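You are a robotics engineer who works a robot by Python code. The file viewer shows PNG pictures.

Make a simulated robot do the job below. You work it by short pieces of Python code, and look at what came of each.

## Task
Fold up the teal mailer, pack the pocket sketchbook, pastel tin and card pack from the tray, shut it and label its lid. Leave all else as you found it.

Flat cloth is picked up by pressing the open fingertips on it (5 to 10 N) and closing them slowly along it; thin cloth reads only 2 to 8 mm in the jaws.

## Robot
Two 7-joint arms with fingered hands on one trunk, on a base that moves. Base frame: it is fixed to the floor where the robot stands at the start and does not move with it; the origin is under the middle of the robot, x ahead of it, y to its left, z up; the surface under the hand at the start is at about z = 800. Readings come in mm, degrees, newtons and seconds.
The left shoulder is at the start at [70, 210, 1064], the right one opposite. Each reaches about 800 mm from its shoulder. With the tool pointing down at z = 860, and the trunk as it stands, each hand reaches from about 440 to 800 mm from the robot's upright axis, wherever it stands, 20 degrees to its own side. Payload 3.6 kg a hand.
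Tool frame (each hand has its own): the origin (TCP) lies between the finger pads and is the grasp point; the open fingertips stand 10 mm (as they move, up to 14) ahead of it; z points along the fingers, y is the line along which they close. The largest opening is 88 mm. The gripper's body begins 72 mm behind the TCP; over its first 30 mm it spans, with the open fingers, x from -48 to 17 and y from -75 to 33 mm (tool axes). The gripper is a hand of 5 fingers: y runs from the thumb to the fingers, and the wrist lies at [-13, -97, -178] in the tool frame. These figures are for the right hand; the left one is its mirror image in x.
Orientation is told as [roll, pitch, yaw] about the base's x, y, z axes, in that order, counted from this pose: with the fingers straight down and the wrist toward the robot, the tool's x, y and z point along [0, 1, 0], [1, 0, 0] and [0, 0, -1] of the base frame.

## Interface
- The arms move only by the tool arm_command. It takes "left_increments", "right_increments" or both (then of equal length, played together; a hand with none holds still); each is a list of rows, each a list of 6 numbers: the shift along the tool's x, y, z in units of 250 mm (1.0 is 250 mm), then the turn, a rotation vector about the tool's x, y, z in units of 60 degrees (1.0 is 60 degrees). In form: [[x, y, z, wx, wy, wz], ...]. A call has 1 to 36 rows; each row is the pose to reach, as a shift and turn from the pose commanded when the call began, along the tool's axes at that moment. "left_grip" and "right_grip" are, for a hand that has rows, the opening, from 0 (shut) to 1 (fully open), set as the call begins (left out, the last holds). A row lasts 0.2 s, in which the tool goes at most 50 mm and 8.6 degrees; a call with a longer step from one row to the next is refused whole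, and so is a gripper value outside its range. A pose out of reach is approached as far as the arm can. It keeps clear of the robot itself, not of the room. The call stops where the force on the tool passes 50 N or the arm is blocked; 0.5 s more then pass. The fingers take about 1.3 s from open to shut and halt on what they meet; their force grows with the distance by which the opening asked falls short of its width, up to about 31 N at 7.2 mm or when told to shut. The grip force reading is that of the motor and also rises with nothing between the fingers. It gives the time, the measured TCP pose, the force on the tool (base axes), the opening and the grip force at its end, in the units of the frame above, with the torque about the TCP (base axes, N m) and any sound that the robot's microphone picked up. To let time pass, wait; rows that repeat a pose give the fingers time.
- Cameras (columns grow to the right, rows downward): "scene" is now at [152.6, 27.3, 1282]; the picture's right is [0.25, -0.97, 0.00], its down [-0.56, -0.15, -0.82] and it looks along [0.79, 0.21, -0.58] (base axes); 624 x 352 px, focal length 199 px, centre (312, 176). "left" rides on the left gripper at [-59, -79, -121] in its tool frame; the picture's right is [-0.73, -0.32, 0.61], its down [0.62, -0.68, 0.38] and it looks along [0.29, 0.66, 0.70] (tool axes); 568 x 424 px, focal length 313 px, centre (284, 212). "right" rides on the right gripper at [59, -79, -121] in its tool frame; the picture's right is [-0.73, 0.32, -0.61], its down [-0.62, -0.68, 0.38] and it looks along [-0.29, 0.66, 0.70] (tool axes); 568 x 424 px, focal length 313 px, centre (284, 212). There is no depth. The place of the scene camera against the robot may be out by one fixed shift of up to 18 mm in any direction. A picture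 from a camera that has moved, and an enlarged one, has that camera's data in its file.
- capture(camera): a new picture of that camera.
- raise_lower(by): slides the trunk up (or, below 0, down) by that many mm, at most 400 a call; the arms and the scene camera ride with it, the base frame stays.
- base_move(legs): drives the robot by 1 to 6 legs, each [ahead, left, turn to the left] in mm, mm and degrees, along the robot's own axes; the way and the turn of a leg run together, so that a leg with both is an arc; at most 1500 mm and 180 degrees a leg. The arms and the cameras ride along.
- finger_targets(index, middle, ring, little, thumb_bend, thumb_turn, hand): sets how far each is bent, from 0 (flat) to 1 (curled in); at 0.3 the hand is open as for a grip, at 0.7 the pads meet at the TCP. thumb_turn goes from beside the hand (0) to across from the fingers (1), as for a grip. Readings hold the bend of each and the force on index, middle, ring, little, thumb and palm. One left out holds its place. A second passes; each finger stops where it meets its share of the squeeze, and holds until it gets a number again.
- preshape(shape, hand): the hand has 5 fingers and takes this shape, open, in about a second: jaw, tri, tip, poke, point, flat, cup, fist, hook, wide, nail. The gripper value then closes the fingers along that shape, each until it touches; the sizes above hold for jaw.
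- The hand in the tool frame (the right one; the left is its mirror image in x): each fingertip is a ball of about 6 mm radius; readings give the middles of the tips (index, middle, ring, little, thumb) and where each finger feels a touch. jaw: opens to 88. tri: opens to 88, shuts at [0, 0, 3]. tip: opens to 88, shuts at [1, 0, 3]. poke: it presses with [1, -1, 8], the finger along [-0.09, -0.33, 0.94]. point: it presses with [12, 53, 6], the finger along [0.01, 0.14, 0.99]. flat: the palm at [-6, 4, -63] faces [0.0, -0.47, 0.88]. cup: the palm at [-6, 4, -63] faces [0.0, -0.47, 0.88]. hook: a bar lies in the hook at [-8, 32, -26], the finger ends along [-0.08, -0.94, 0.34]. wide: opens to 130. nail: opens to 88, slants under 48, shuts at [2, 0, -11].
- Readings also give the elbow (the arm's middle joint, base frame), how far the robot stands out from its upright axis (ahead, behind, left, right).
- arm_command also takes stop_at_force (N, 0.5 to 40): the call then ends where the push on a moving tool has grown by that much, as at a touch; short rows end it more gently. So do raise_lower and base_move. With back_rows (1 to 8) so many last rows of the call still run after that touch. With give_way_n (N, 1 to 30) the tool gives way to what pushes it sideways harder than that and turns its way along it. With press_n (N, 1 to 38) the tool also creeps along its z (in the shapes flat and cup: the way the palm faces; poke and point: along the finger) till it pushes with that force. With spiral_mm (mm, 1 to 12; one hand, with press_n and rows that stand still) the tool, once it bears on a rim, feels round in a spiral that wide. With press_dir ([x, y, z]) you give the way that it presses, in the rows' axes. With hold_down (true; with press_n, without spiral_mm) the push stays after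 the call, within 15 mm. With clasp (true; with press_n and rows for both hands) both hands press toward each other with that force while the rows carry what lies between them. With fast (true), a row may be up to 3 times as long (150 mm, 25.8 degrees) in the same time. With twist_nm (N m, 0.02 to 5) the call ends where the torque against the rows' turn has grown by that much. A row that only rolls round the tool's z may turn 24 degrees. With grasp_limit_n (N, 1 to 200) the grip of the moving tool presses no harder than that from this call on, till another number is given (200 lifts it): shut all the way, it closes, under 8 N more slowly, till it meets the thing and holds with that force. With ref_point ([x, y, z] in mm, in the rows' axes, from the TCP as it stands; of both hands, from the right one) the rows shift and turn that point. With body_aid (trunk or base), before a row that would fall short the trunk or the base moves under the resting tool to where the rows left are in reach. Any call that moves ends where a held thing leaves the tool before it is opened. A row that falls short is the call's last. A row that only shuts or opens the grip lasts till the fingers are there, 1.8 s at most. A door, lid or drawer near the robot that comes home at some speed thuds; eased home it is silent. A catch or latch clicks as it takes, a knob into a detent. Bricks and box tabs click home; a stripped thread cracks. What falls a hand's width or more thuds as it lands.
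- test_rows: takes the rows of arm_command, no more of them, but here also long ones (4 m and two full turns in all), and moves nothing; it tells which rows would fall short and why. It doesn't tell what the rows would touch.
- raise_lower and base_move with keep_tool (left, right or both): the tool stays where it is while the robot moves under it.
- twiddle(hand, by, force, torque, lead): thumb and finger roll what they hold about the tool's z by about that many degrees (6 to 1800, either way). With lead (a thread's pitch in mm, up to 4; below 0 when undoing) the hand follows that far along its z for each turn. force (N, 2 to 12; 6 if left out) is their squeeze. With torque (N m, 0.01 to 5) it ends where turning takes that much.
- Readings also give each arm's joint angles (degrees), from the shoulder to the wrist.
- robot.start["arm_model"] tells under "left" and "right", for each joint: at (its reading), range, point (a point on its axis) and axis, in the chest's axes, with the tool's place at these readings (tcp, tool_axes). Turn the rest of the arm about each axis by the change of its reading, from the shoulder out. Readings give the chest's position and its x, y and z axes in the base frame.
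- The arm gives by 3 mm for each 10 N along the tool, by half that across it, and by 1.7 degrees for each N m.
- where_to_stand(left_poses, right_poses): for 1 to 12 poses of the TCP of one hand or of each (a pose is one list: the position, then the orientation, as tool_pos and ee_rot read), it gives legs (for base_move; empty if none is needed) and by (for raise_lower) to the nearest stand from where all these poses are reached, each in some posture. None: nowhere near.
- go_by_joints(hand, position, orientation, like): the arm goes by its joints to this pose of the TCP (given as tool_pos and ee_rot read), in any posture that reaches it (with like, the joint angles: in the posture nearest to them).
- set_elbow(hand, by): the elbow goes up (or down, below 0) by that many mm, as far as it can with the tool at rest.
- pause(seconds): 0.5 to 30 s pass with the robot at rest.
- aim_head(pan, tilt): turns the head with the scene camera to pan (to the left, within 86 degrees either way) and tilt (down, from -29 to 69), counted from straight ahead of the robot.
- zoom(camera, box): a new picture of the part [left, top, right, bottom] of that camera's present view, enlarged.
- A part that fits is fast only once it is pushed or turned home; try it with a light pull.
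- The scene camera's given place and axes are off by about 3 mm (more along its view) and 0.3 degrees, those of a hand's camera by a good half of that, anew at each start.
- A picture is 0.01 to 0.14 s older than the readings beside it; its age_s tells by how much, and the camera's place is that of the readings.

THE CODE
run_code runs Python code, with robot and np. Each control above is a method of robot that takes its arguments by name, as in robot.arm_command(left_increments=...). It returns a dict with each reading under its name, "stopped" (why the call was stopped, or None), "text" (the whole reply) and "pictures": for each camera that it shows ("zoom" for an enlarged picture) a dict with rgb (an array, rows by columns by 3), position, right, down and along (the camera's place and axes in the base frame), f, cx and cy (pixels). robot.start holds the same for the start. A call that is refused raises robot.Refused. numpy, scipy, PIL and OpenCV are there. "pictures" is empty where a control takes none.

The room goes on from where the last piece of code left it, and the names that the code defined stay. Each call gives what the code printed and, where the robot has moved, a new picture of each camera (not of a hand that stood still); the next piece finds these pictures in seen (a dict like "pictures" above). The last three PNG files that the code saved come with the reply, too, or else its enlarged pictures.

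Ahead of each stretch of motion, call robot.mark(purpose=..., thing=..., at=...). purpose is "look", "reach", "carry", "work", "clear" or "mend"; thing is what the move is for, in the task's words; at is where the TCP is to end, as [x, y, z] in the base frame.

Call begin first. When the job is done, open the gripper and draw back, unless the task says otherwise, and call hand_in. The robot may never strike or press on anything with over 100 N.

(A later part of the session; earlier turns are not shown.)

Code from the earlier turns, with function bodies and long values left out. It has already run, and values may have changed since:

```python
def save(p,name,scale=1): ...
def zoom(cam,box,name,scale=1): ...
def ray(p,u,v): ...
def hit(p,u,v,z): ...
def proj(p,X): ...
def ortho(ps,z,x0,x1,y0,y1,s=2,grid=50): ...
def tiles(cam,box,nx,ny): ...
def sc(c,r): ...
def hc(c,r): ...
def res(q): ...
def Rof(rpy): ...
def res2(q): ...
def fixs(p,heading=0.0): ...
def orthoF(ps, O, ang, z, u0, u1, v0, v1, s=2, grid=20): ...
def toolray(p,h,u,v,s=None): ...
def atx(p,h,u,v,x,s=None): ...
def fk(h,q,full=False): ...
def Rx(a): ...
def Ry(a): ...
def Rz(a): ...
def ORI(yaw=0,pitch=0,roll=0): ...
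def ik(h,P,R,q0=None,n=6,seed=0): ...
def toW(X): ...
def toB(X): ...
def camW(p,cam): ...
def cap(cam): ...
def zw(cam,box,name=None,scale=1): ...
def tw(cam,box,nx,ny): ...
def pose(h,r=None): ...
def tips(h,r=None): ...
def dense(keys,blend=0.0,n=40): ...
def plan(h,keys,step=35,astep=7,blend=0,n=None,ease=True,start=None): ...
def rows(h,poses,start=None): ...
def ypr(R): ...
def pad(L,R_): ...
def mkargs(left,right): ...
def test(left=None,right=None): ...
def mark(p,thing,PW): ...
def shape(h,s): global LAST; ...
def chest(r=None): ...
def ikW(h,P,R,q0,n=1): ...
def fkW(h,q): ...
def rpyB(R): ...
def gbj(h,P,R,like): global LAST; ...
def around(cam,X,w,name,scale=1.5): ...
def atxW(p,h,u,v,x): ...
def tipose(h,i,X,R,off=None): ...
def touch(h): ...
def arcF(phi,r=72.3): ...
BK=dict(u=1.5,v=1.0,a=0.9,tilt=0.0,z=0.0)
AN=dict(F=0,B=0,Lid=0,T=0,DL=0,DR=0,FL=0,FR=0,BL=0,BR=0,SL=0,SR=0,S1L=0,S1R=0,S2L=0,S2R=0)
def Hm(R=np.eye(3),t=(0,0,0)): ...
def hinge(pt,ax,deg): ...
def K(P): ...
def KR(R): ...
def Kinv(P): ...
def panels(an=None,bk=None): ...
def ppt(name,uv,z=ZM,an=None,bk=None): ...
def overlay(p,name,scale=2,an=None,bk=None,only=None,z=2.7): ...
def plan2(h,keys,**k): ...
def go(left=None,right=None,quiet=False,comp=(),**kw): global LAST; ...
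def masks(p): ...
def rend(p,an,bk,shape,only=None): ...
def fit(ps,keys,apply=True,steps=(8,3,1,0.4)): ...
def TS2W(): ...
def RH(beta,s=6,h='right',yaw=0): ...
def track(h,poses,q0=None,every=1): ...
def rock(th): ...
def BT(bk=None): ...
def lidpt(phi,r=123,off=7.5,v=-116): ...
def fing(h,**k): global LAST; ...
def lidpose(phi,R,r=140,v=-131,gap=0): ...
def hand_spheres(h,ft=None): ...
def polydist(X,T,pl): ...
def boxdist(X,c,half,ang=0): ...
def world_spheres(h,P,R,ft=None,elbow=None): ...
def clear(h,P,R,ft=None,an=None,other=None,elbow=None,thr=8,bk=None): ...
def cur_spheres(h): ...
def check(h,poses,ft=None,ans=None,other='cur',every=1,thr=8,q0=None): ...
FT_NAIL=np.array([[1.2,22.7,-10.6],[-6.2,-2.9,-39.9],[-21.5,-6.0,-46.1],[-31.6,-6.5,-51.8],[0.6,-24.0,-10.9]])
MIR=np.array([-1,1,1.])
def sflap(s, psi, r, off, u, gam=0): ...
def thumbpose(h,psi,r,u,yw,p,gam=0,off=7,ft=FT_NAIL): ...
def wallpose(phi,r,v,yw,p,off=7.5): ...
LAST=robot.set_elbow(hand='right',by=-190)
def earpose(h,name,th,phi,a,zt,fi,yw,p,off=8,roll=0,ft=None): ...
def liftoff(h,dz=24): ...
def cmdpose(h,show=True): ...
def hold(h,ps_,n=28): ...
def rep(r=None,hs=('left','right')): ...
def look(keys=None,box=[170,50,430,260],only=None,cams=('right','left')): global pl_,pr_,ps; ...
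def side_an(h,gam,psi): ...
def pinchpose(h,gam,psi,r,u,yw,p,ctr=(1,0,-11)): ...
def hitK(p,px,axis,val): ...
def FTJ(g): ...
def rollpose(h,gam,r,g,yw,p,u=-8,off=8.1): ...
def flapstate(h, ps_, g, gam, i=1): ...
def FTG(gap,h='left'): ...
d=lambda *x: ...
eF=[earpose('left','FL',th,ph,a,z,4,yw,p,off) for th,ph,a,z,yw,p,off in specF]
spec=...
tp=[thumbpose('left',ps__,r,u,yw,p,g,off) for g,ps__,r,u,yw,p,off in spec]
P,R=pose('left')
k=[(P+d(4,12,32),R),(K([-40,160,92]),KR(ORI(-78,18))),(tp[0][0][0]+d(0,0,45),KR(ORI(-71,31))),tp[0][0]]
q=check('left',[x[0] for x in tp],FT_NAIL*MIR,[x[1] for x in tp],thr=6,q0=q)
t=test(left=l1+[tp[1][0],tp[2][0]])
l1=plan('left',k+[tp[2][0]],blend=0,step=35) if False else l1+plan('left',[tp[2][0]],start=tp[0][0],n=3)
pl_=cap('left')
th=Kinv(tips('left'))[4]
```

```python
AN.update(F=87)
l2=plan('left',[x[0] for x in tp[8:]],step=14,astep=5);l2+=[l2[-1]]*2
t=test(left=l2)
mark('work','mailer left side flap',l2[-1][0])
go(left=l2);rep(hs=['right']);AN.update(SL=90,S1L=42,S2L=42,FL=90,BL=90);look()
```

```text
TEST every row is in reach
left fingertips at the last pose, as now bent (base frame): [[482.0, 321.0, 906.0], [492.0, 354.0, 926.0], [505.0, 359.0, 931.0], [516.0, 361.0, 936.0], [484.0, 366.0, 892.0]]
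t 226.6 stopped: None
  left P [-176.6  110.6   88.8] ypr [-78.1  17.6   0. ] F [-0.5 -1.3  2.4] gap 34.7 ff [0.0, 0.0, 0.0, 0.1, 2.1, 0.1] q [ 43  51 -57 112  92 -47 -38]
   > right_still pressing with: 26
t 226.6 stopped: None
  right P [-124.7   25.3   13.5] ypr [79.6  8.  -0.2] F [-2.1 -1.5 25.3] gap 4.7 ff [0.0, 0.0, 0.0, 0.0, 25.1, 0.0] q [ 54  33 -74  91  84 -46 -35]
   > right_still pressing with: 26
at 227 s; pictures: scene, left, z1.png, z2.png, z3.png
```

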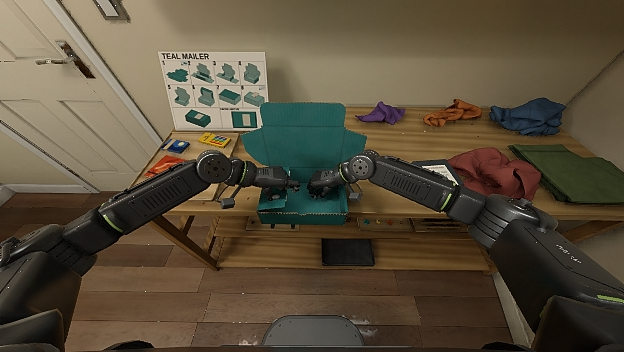

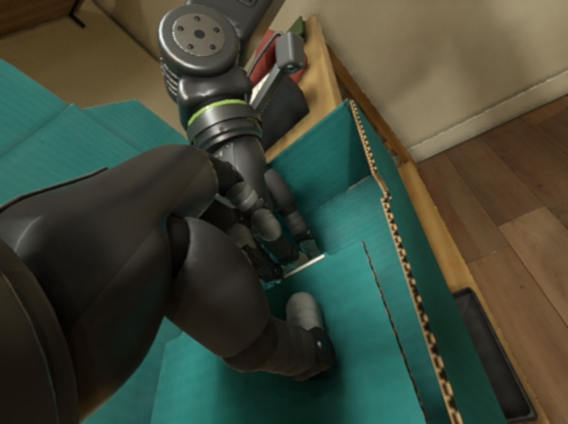

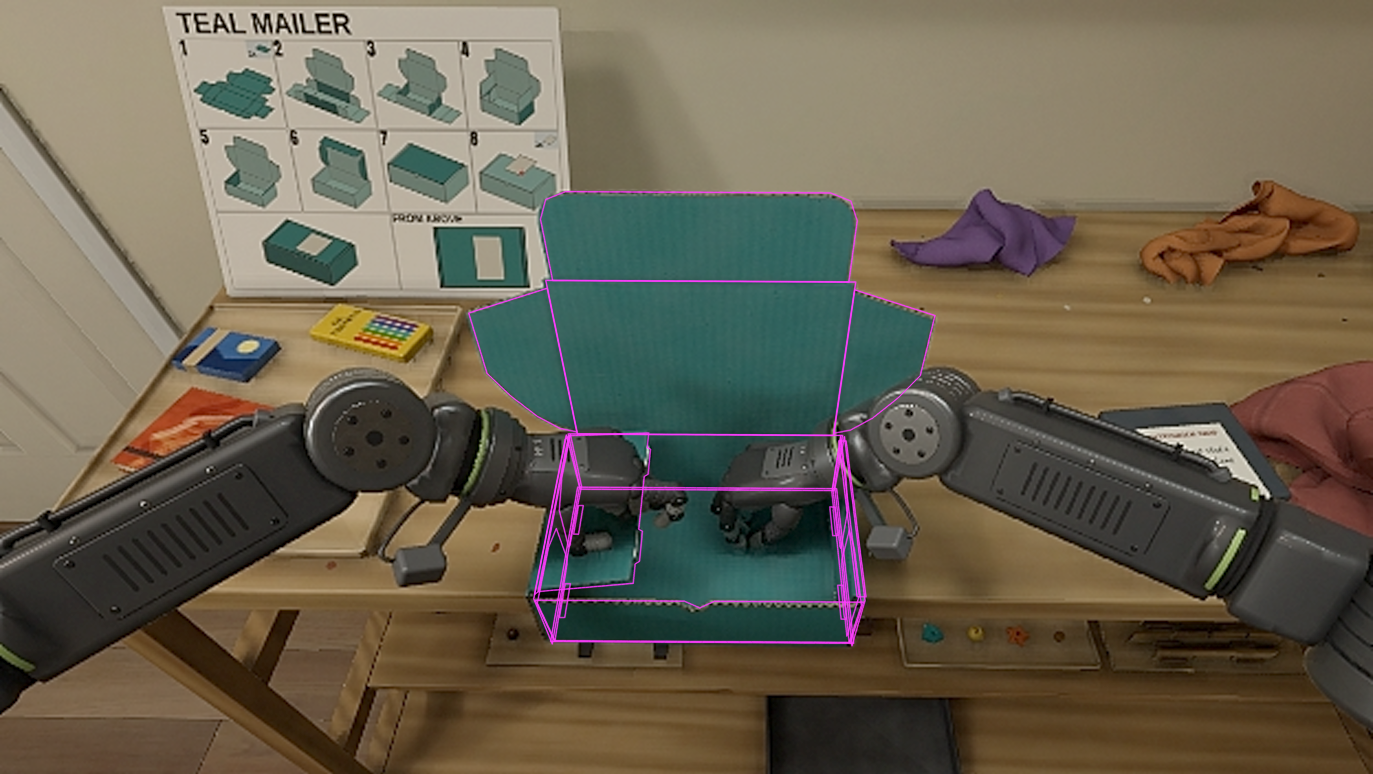

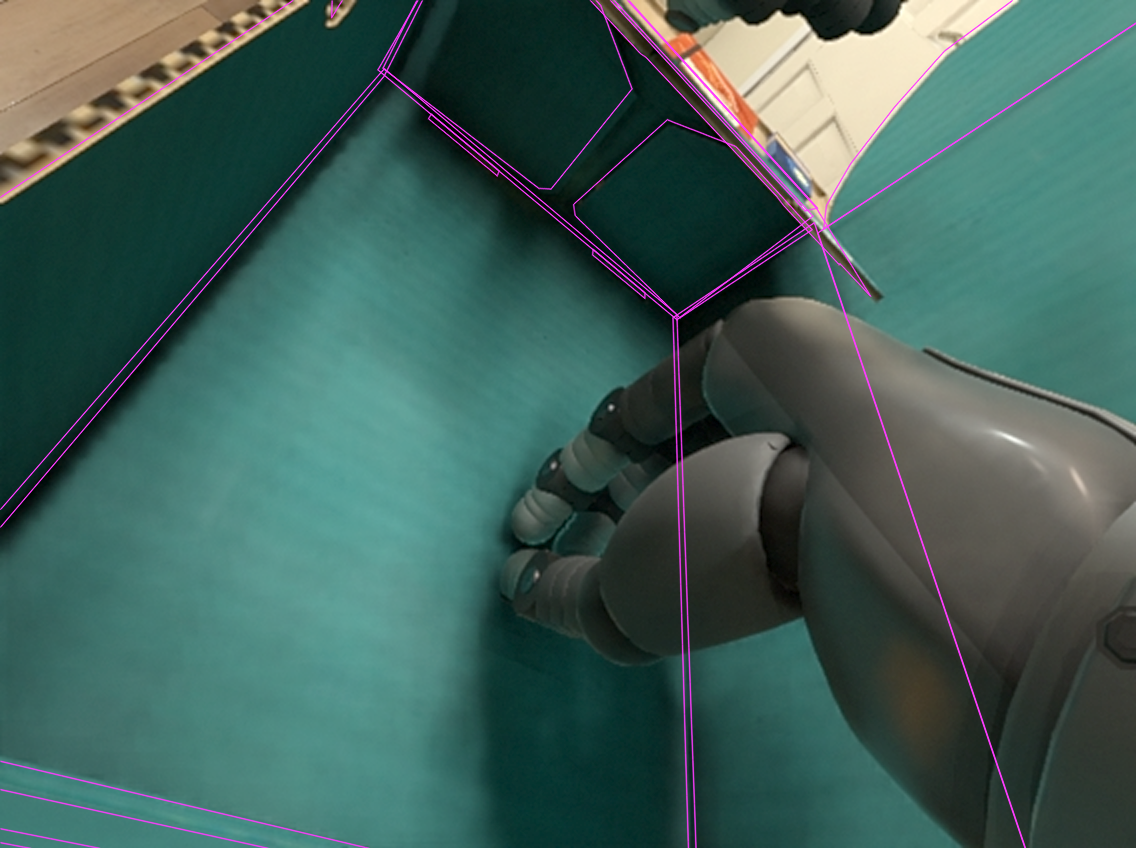

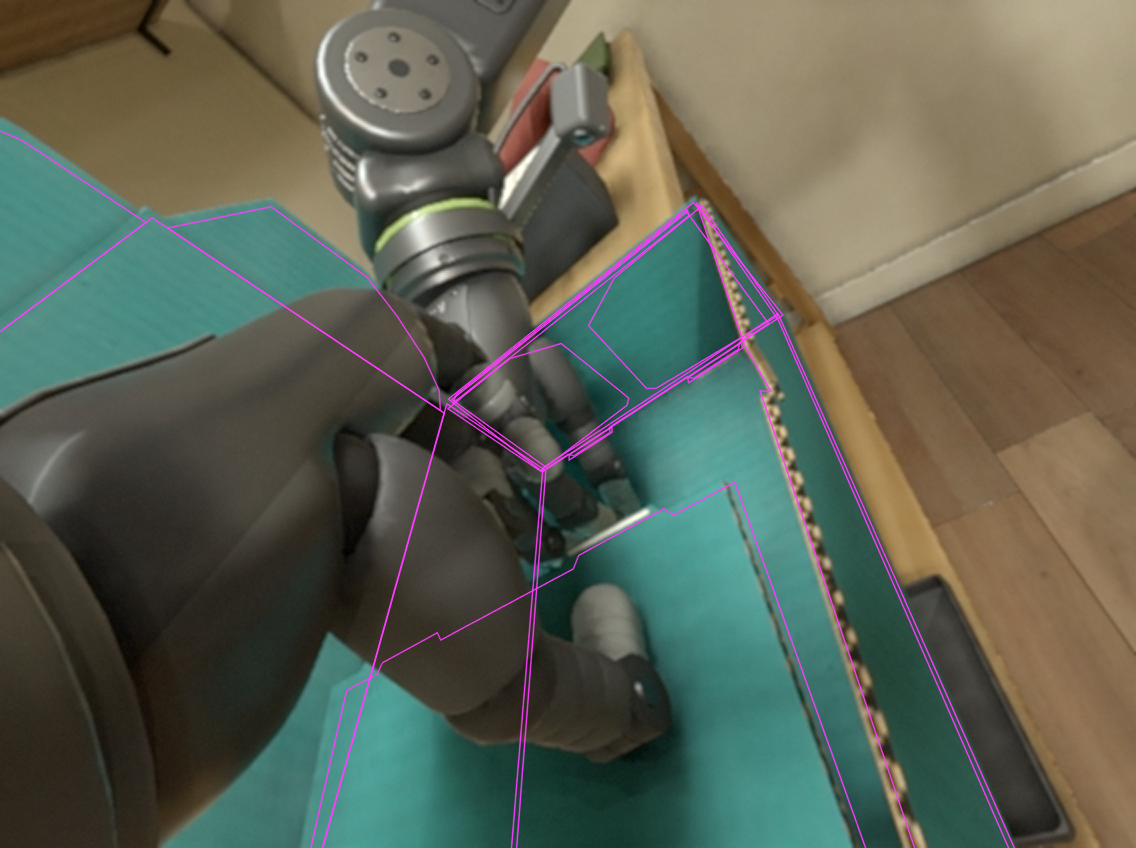

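```python
stL=(K([-14,232,95]),KR(ORI(-80,46)))
keys=[(K([-34,60,120]),KR(ORI(-78,12))),(K([-28,95,138]),KR(ORI(-78,8))),(K([-22,145,148]),KR(ORI(-79,12))),(K([-16,195,148]),KR(ORI(-80,24))),(K([-14,229,122]),KR(ORI(-80,38))),stL]
pB=plan('left',keys,blend=20,step=30)
anr,_=side_an('left',45,43);anr.update(FL=80,BL=80)
q=check('left',pB,FT_NAIL*MIR,[anr]*len(pB));print(clear('left',*stL,FTJ(1)*MIR,anr,thr=20))
t=test(left=pB)
if 'every row' in t['text']:
    mark('reach','mailer left side flap',stL[0])
    go(left=pB);shape('left','jaw')
    AN.update(anr);look(['SL','S1L'])
```

```text
0 [-176.  118.  104.] q [ 55  54 -69 113  96 -44 -35]  []
1 [-173.  137.  126.] q [ 64  57 -74 114  98 -47 -33]  []
2 [-169.  164.  138.] q [ 68  60 -76 113 103 -50 -36]  []
3 [-166.  193.  145.] q [ 65  64 -72 111 110 -52 -45]  []
4 [-162.  223.  148.] q [ 57  67 -63 107 118 -54 -55]  []
5 [-159.  251.  147.] q [ 44  67 -49 102 126 -58 -67]  []
6 [-157.  272.  139.] q [ 33  65 -38  96 132 -63 -77]  []
7 [-157.  288.  125.] q [ 25  62 -31  89 138 -68 -85]  []
8 [-156.  296.  106.] q [ 22  58 -28  82 142 -72 -93]  []
9 [-156.  297.   95.] q [ 21  56 -27  78 144 -75 -96]  []
['S2L-tip0 9', 'S2L-tip1 11', 'S2L-tip2 16']
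TEST every row is in reach
left fingertips at the last pose, as now bent (base frame): [[548.0, 508.0, 918.0], [560.0, 546.0, 919.0], [573.0, 552.0, 922.0], [584.0, 556.0, 925.0], [550.0, 541.0, 885.0]]
t 229.2 stopped: None
  left P [-154.4  298.3   92.7] ypr [-79.3  46.2   0. ] F [-0.6  0.3 -0.7] gap 35.7 ff [0.0, 0.1, 0.0, 0.0, 0.0, 0.0] q [  23   58  -33   79  149  -72 -100]
   > right_still pressing with: 26
fit {'SL': 47.4, 'S1L': 15.9} cost 11566
at 230 s; pictures: scene, left, z1.png, z2.png, z3.png
```

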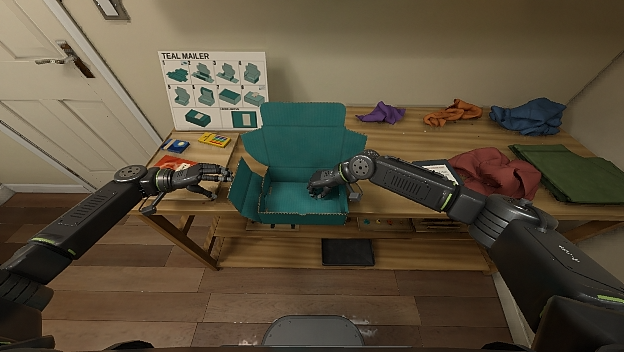

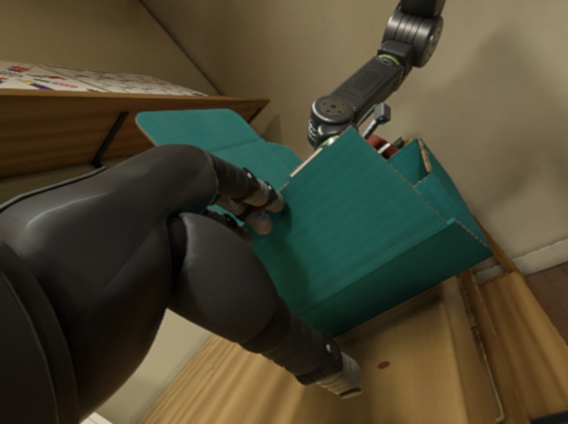

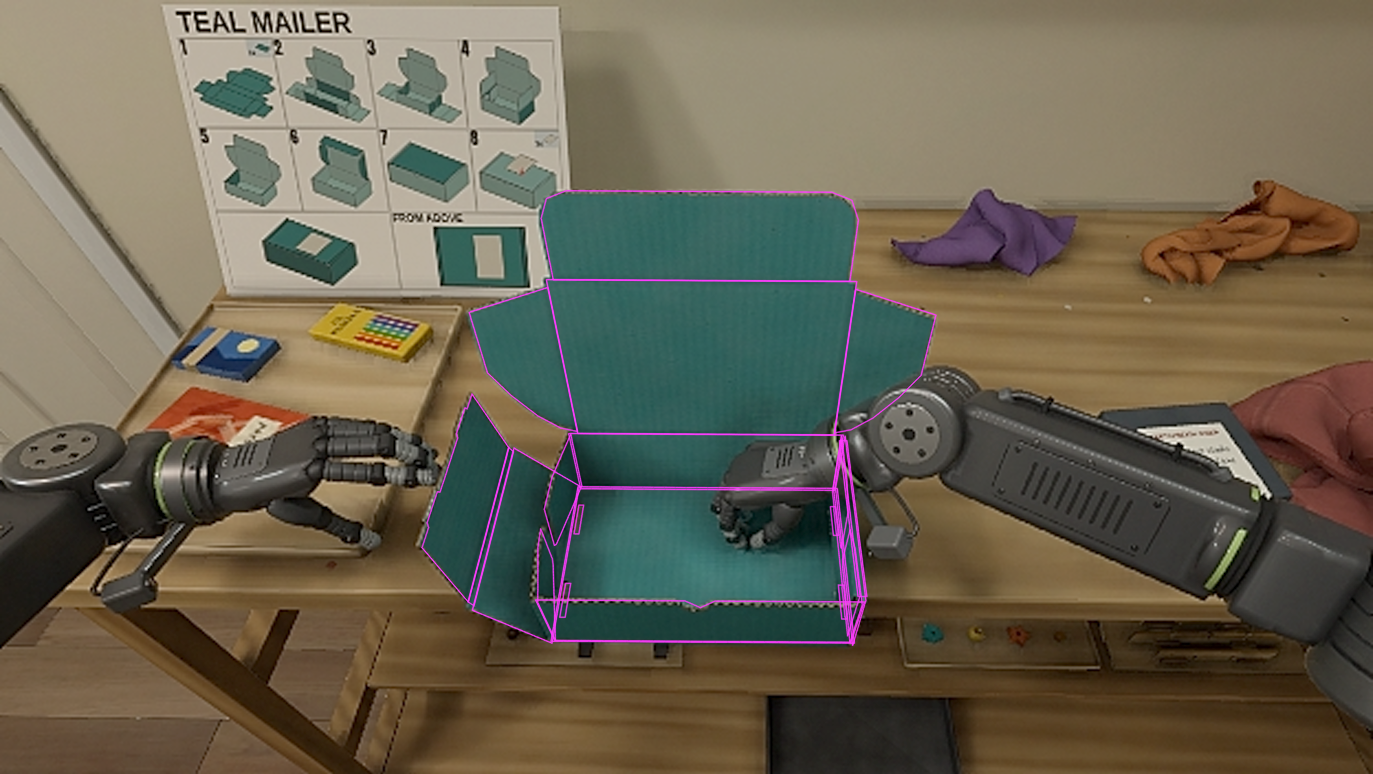

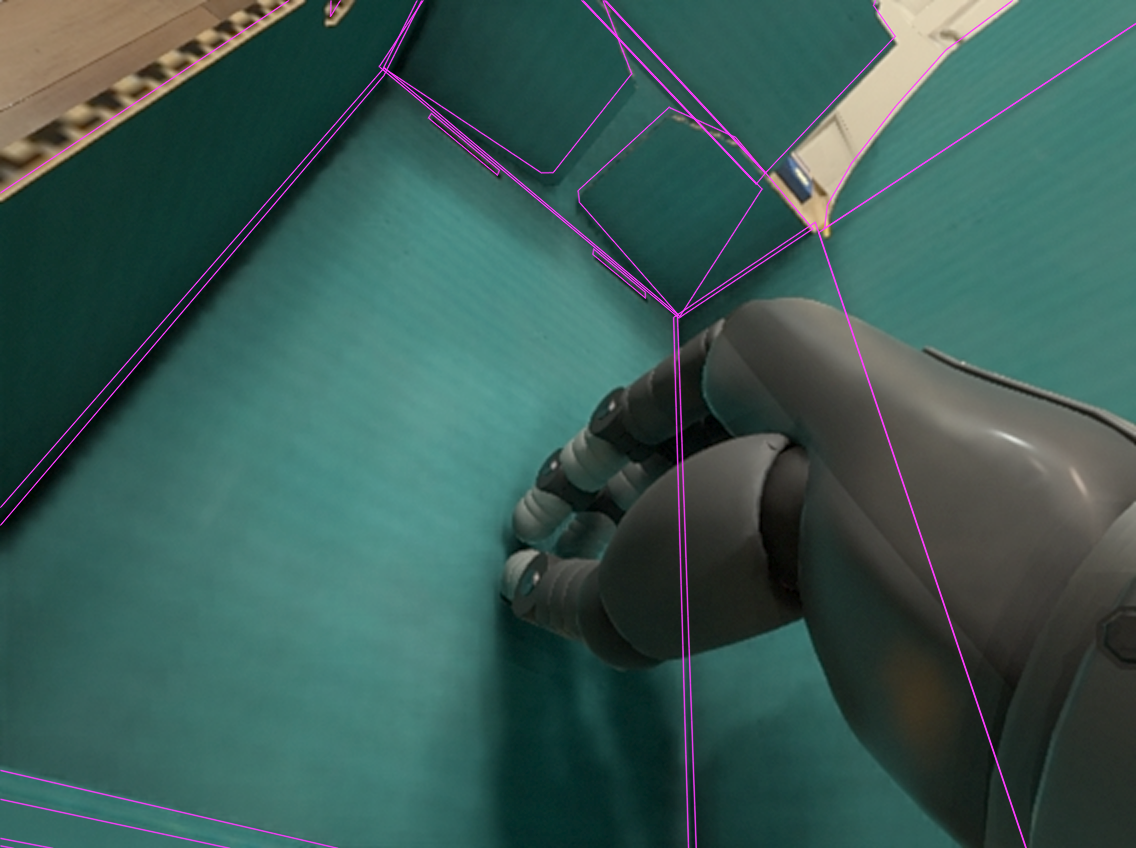

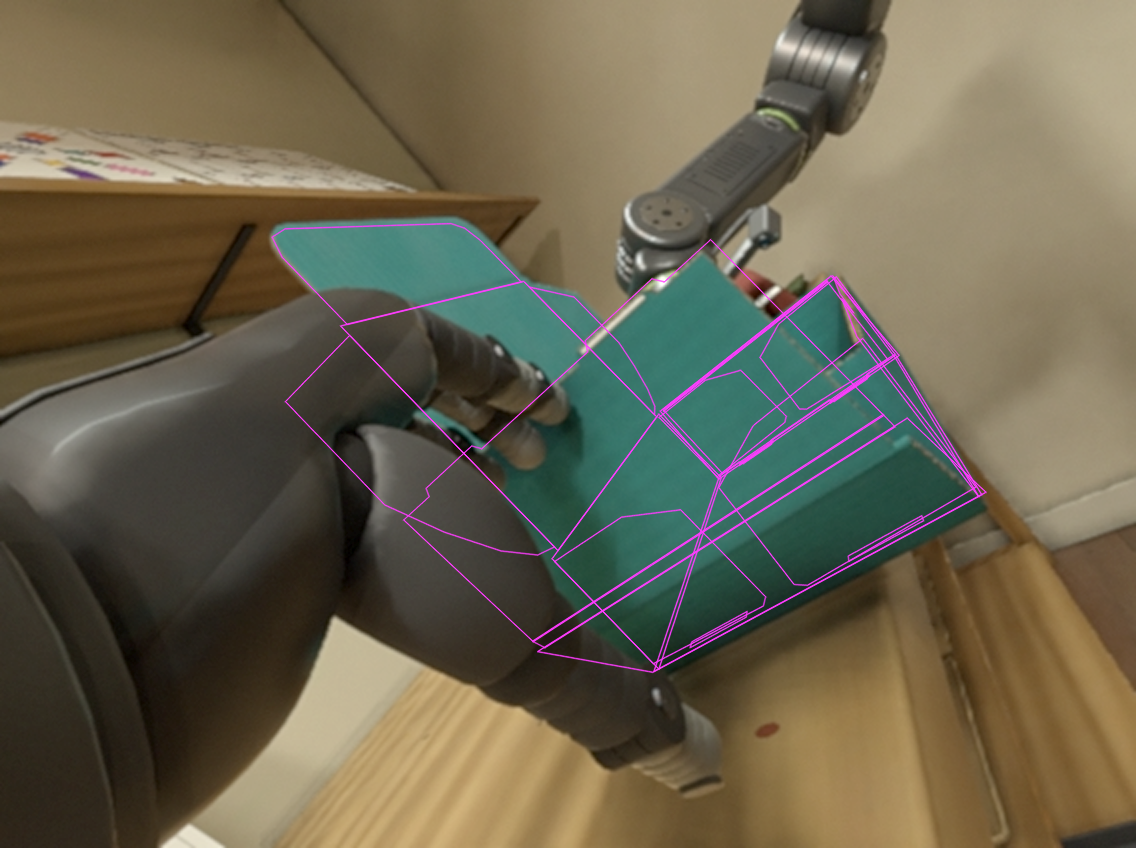

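```python
keys=[(K([-12,222,84]),KR(ORI(-80,46))),(K([-12,190,84]),KR(ORI(-80,46)))]+[rollpose('left',gam,r,.66,yw,p,u=-16) for gam,r,yw,p in [(67,62,80,47),(85,63,80,45),(87,55,81,35),(87,47,82,27),(87,40,83,21),(87,34,84,16)]]
print(flapstate('left',keys[-1],.66,89)[:4])
p1=plan('left',keys,blend=8,step=12,astep=4)
fs=[flapstate('left',x,.66,89)[4] for x in keys]
q=check('left',keys[-3:],FTJ(.66)*MIR,fs[-3:],thr=3)
t=test(left=p1)
if 'every row' in t['text']:
    mark('work','mailer left side flap',keys[-1][0])
    go(left=p1,left_grip=0.66)
    print(Kinv(tips('left')).round(0).tolist())
    AN.update(SL=89,S1L=61,S2L=61,FL=90,BL=90,F=89,B=89);look()
```

```text
(array([ 0., 66., 53.]), np.float64(124.0), np.float64(213.0), 57)
0 [-153.  170.   68.] q [ 34  51 -47  96 117 -54 -71]  ['FL-tip4 -7', 'FL-th -3', 'SL-tip4 2', 'S2L-tip1 0', 'S2L-tip0 1', 'S2L-tip2 3']
1 [-154.  167.   58.] q [ 41  52 -56  97 113 -52 -67]  ['FL-tip4 -7', 'FL-th -4', 'SL-tip4 1', 'S2L-tip1 1', 'S2L-tip0 1', 'S2L-tip2 2']
2 [-154.  165.   49.] q [ 47  52 -63  97 110 -51 -63]  ['FL-tip4 -7', 'FL-th -5', 'SL-tip4 1', 'SL-th 3', 'S2L-tip1 1', 'S2L-tip0 1', 'S2L-tip2 2']
TEST every row is in reach
left fingertips at the last pose, as now bent (base frame): [[504.0, 341.0, 862.0], [518.0, 341.0, 860.0], [533.0, 340.0, 862.0], [547.0, 346.0, 875.0], [523.0, 433.0, 835.0]]
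t 234.3 stopped: None
  left P [-156.1  167.1   53.1] ypr [-83.7  16.   -0. ] F [0.1 0.2 2.2] gap 57.6 ff [0.2, 2.1, 0.1, 0.0, 0.1, 0.1] q [ 42  52 -56  99 106 -54 -61]
   > right_still pressing with: 26
[[-16.0, 66.0, 59.0], [-2.0, 68.0, 60.0], [12.0, 70.0, 63.0], [24.0, 73.0, 73.0], [-18.0, 135.0, 41.0]]
at 234 s; pictures: scene, left, z1.png, z2.png, z3.png
```

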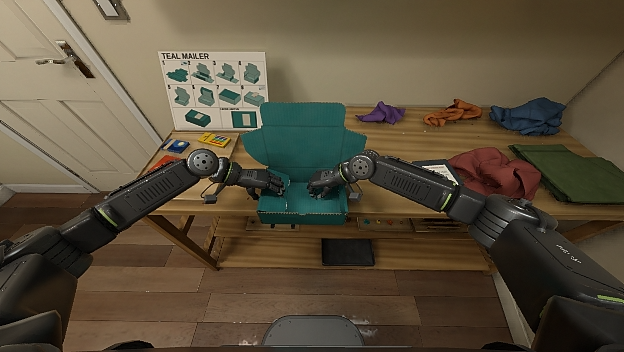

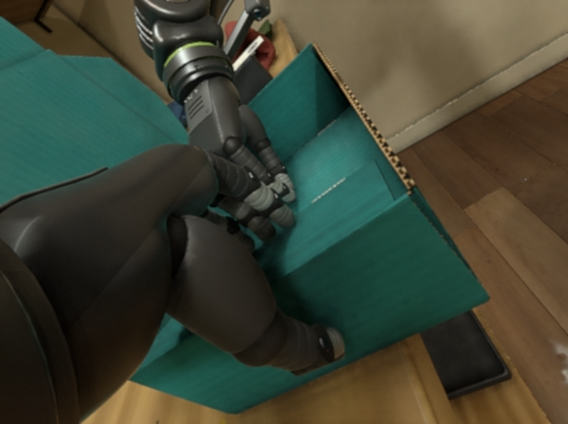

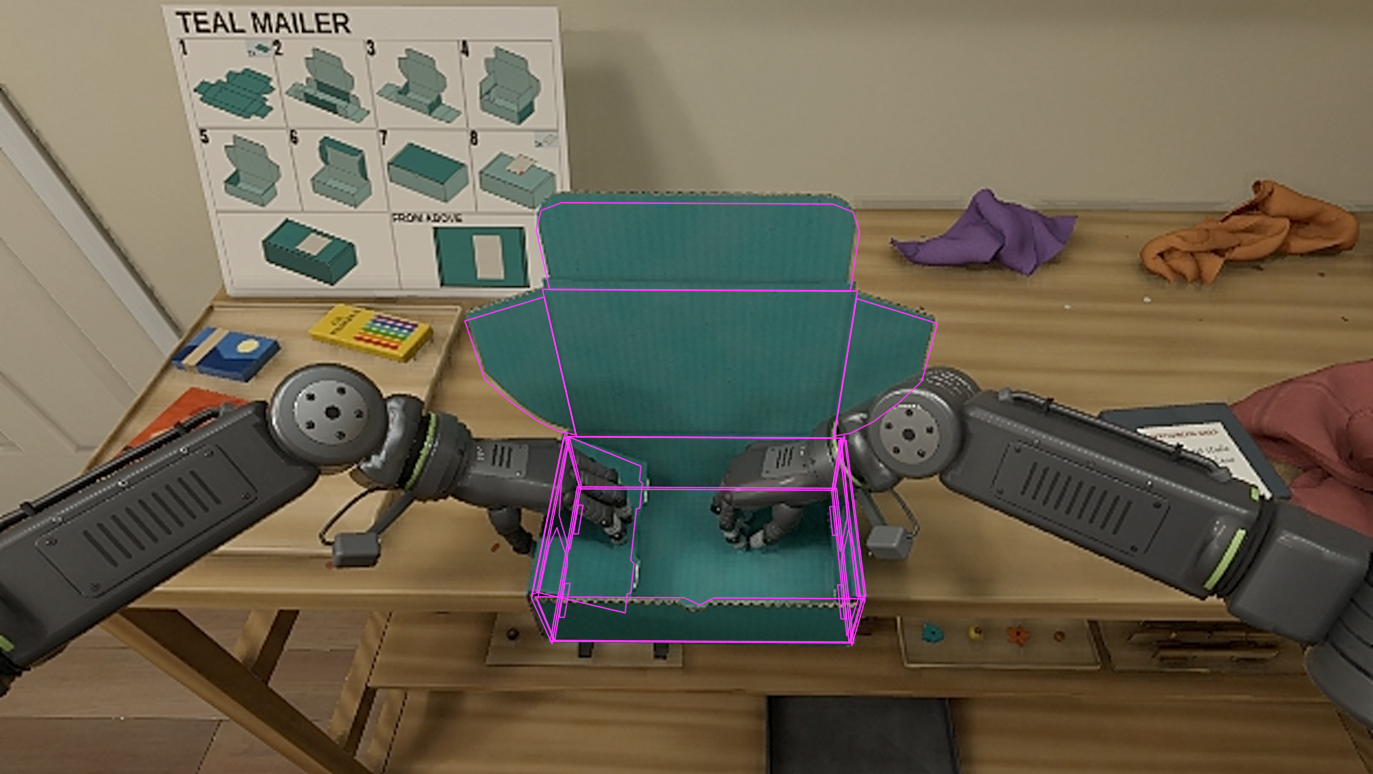

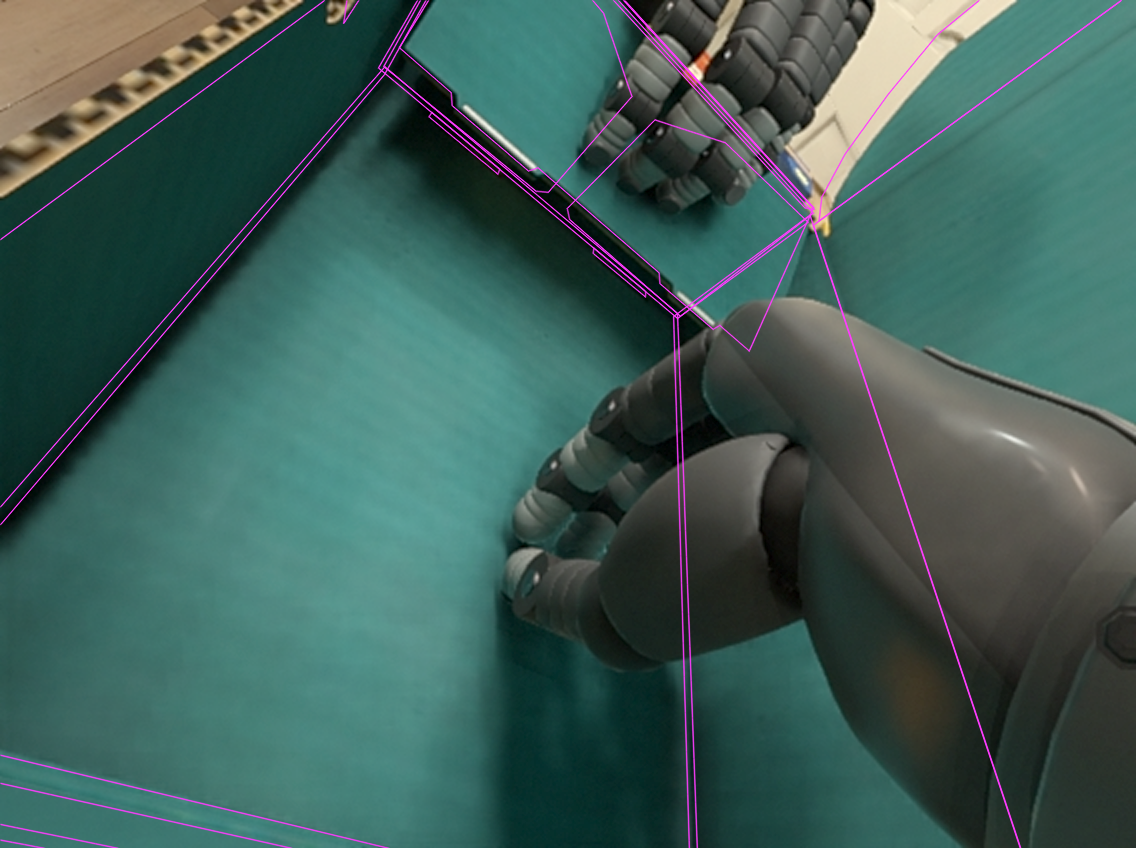

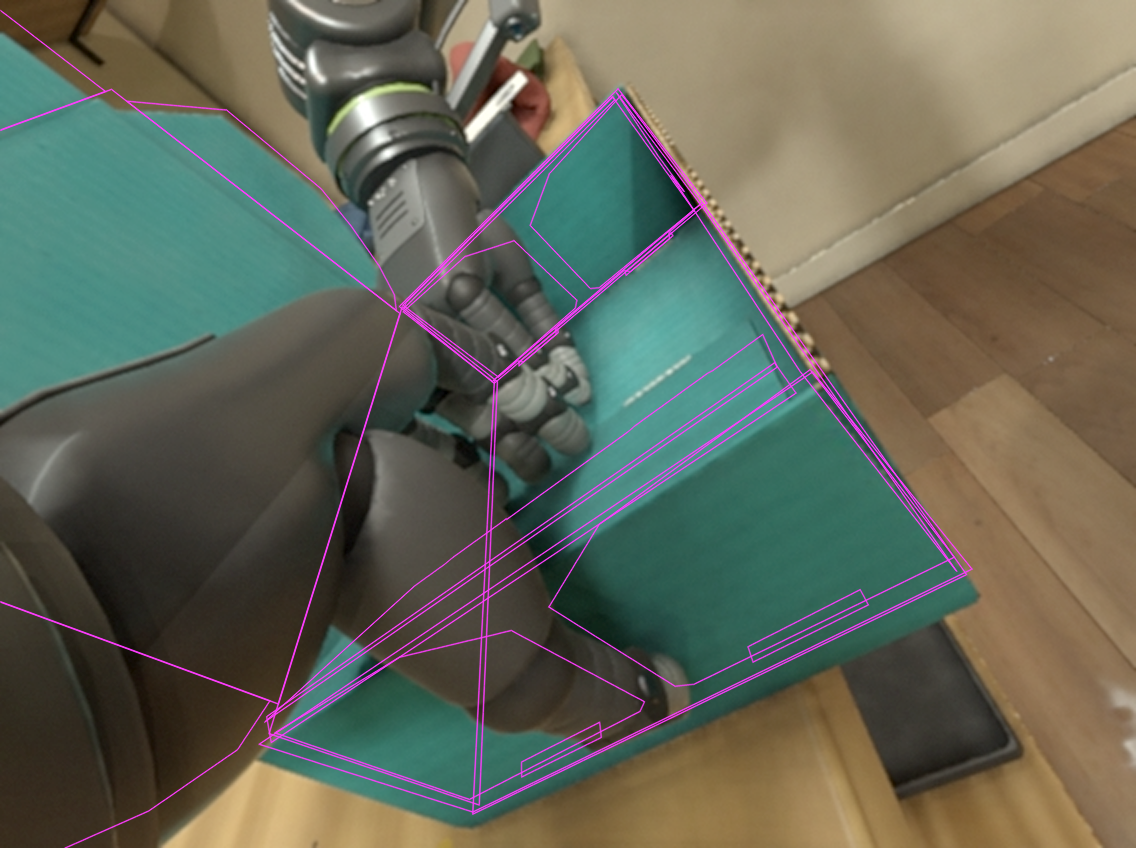

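```python
BK['v']=67
k1=rollpose('left',89,22,.40,86,2,u=-16);print(flapstate('left',k1,.40,89)[:4],Kinv(k1[0]).round(1))
go(left=plan('left',[k1],n=3,ease=False)+[k1],left_grip=0.40)
print(Kinv(tips('left')).round(0).tolist())
P,R=pose('left');Pk=Kinv(P)
k4=(K([Pk[0],120,min(Pk[2]+1,26)]),KR(ORI(-86,2)))
if Pk[2]<30:
    go(left=plan('left',[k4],n=2,ease=False)+[k4]*5,left_grip=0.0)
    print(Kinv(tips('left')).round(0).tolist(),LAST.get('left_touch'))
AN.update(SL=90,S1L=90,S2L=90);look();around('scene',K([-30,110,25]),50,'z3.png')
```

```text
(array([-4., 84., 24.]), np.float64(155.5), np.float64(244.5), 62) [-14.3 107.3  29.5]
t 235.7 stopped: None
  left P [-157.3  174.1   26.8] ypr [-85.9   2.1   0.2] F [-0.3  2.7  1.9] gap 37.3 ff [2.1, 0.3, 0.1, 0.1, 5.5, 0.1] q [ 49  49 -65  99  93 -59 -51]
   > right_still pressing with: 26
[[-19.0, 83.0, 24.0], [-5.0, 81.0, 25.0], [9.0, 83.0, 28.0], [22.0, 85.0, 38.0], [-17.0, 130.0, 24.0]]
t 238.1 stopped: None
  left P [-155.4  188.6   24.3] ypr [-85.8   2.1   0.1] F [0.3 4.  0.8] gap 14.8 ff [10.2, 3.1, 0.4, 0.2, 18.5, 0.1] q [ 49  51 -64  98  95 -59 -54]
   > right_still pressing with: 26
[[-20.0, 112.0, 22.0], [-5.0, 110.0, 24.0], [11.0, 109.0, 26.0], [24.0, 110.0, 35.0], [-15.0, 128.0, 24.0]] [[-6.0, 6.1, 1.6], [9.3, 6.4, 0.8], [22.6, 9.4, -1.5], None, [-1.3, -4.5, -0.4]]
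at 238 s; pictures: scene, left, z1.png, z2.png, z3.png
```

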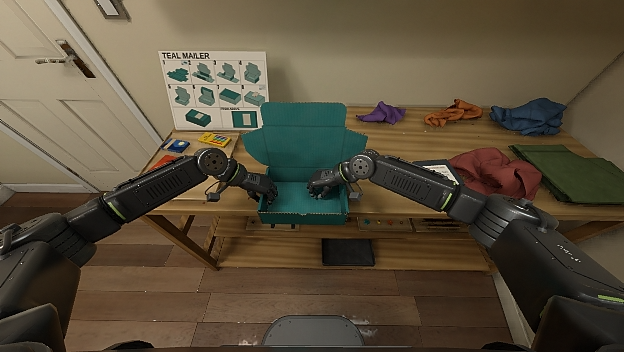

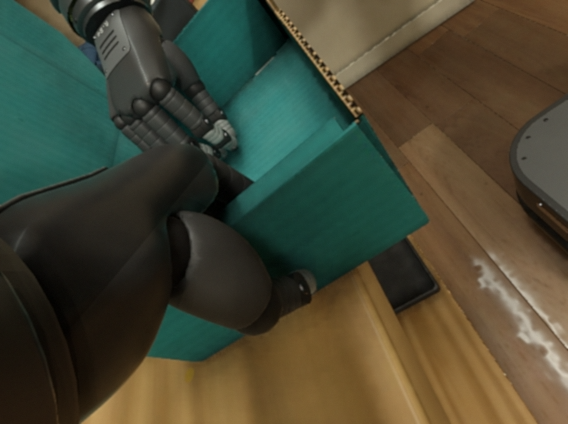

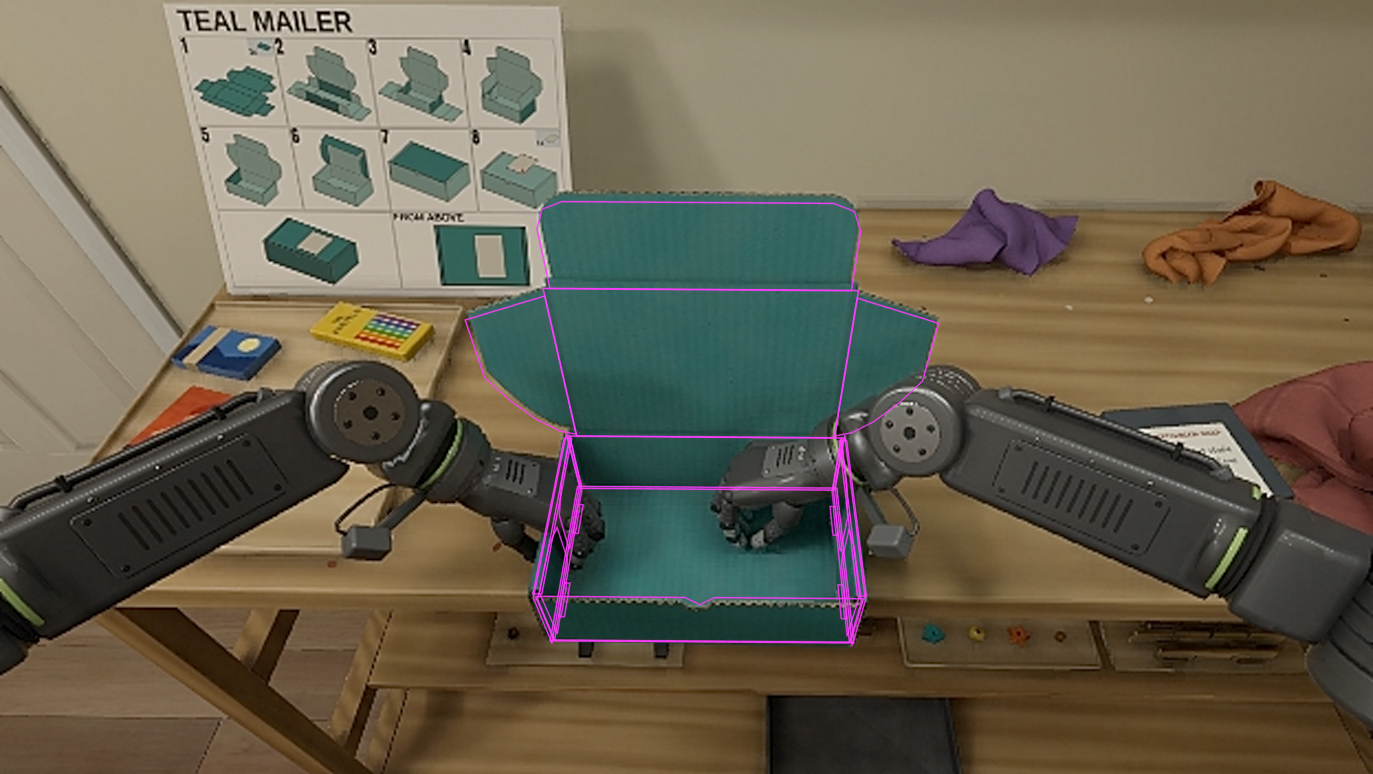

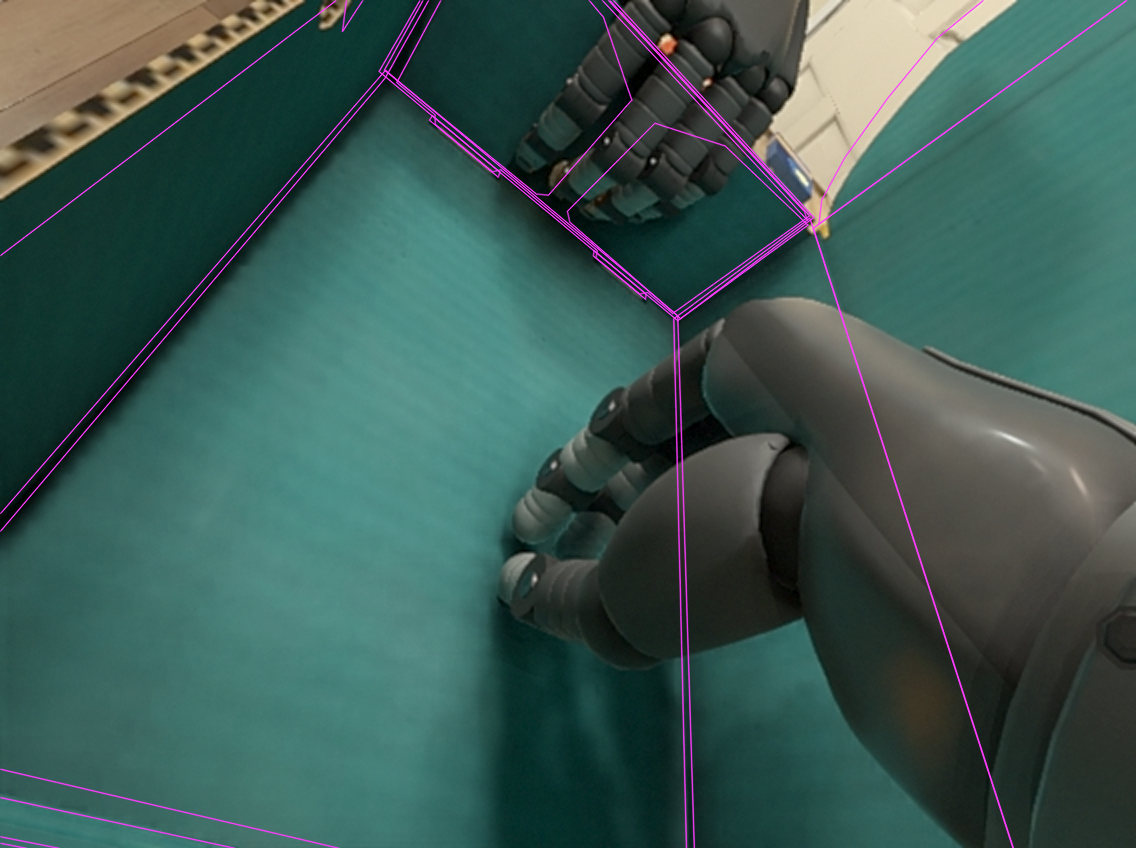

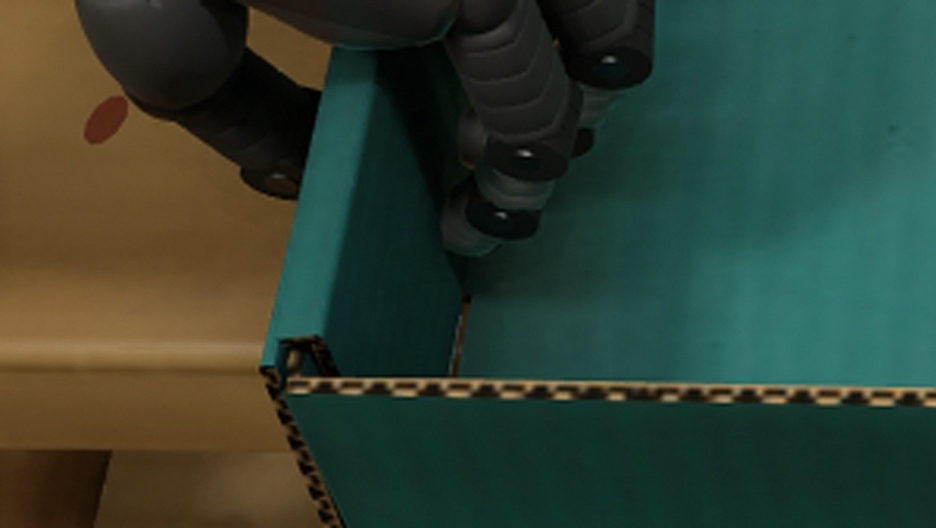

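```python
mark('clear','mailer left side flap',pose('left')[0])
P,R=pose('left');k6=(P+d(0,-2,0.5),R)
go(left=[k6]*3,left_grip=0.40,comp=['left'])
AN.update(F=87,B=86.5);BK['v']=66
look(['B']);around('scene',K([-30,110,25]),50,'z3.png')
def dustpose(h,de,dd,w,yw,p,roll,off=7.4,fi=0,ft=None):
    s=1 if h=='left' else -1;n='DL' if s>0 else 'DR';an=dict(AN);an[n]=de
    ft=FTG(35,h) if ft is None else ft
    return tipose(h,fi,ppt(n,(151.5+dd,s*(112+w)),1.35-off,an),KR(ORI(s*yw,p,-s*roll)),ft[fi]),an
specD=[(0,48,75,12,10,50,13),(0,48,43,12,10,50,12),(8,48,43,12,10,50,7.4),(25,49,43,14,10,50,7.4),(45,50,43,17,10,50,7.4),(68,52,44,20,10,50,7.4),(90,55,45,24,10,50,7.4),(112,58,46,28,10,50,7.4),(132,60,47,32,10,50,7.4),(150,62,48,35,10,50,7.4)]
dL=[dustpose('left',*x) for x in specD]
q=check('left',[x[0] for x in dL],FTG(35),[x[1] for x in dL],thr=6)
```

```text
cmd offset left [-1.2 -3.1  2.2]
t 240.1 stopped: None
  left P [-155.9  187.    22.2] ypr [-85.9   2.1   0.2] F [ 0.1 -0.2 -0.8] gap 34.3 ff [0.0, 0.1, 0.1, 0.1, 0.1, 0.1] q [ 49  50 -64  98  95 -59 -54]
   > right_still pressing with: 26
   > heard: click, click
fit {'B': 87.1} cost 20115
0 [-68. 255. 116.] q [ 29  64 -45 107  53 -19  68]  []
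1 [-69. 223. 116.] q [ 24  57 -38 109  45 -26  71]  ['DL-f0 3', 'DL-tip0 5']
2 [-79. 223. 117.] q [ 19  56 -32 112  46 -28  68]  ['DL-tip0 0', 'DL-f0 1', 'DL-tip1 4']
3 [-92. 221. 118.] q [ 13  54 -26 116  40 -31  71]  ['DL-tip0 0', 'DL-f0 3', 'DL-tip1 5']
4 [-106.  213.  120.] q [  8  51 -22 121  31 -36  77]  ['DL-tip0 0', 'DL-f0 6']
5 [-118.  199.  123.] q [  5  48 -21 126  23 -42  83]  ['DL-tip0 0']
6 [-125.  182.  126.] q [  5  44 -23 129  13 -49  89]  ['DL-tip0 0']
7 [-125.  162.  129.] q [  6  36 -24 131   5 -56  89]  ['DL-tip0 0']
8 [-119.  145.  131.] q [  4  24 -22 130  -1 -62  82]  ['DL-tip0 0']
9 [-108.  132.  132.] q [  5  15 -22 128  -7 -64  78]  ['DL-tip0 0']
at 240 s; pictures: scene, left, z1.png, z2.png, z3.png
```

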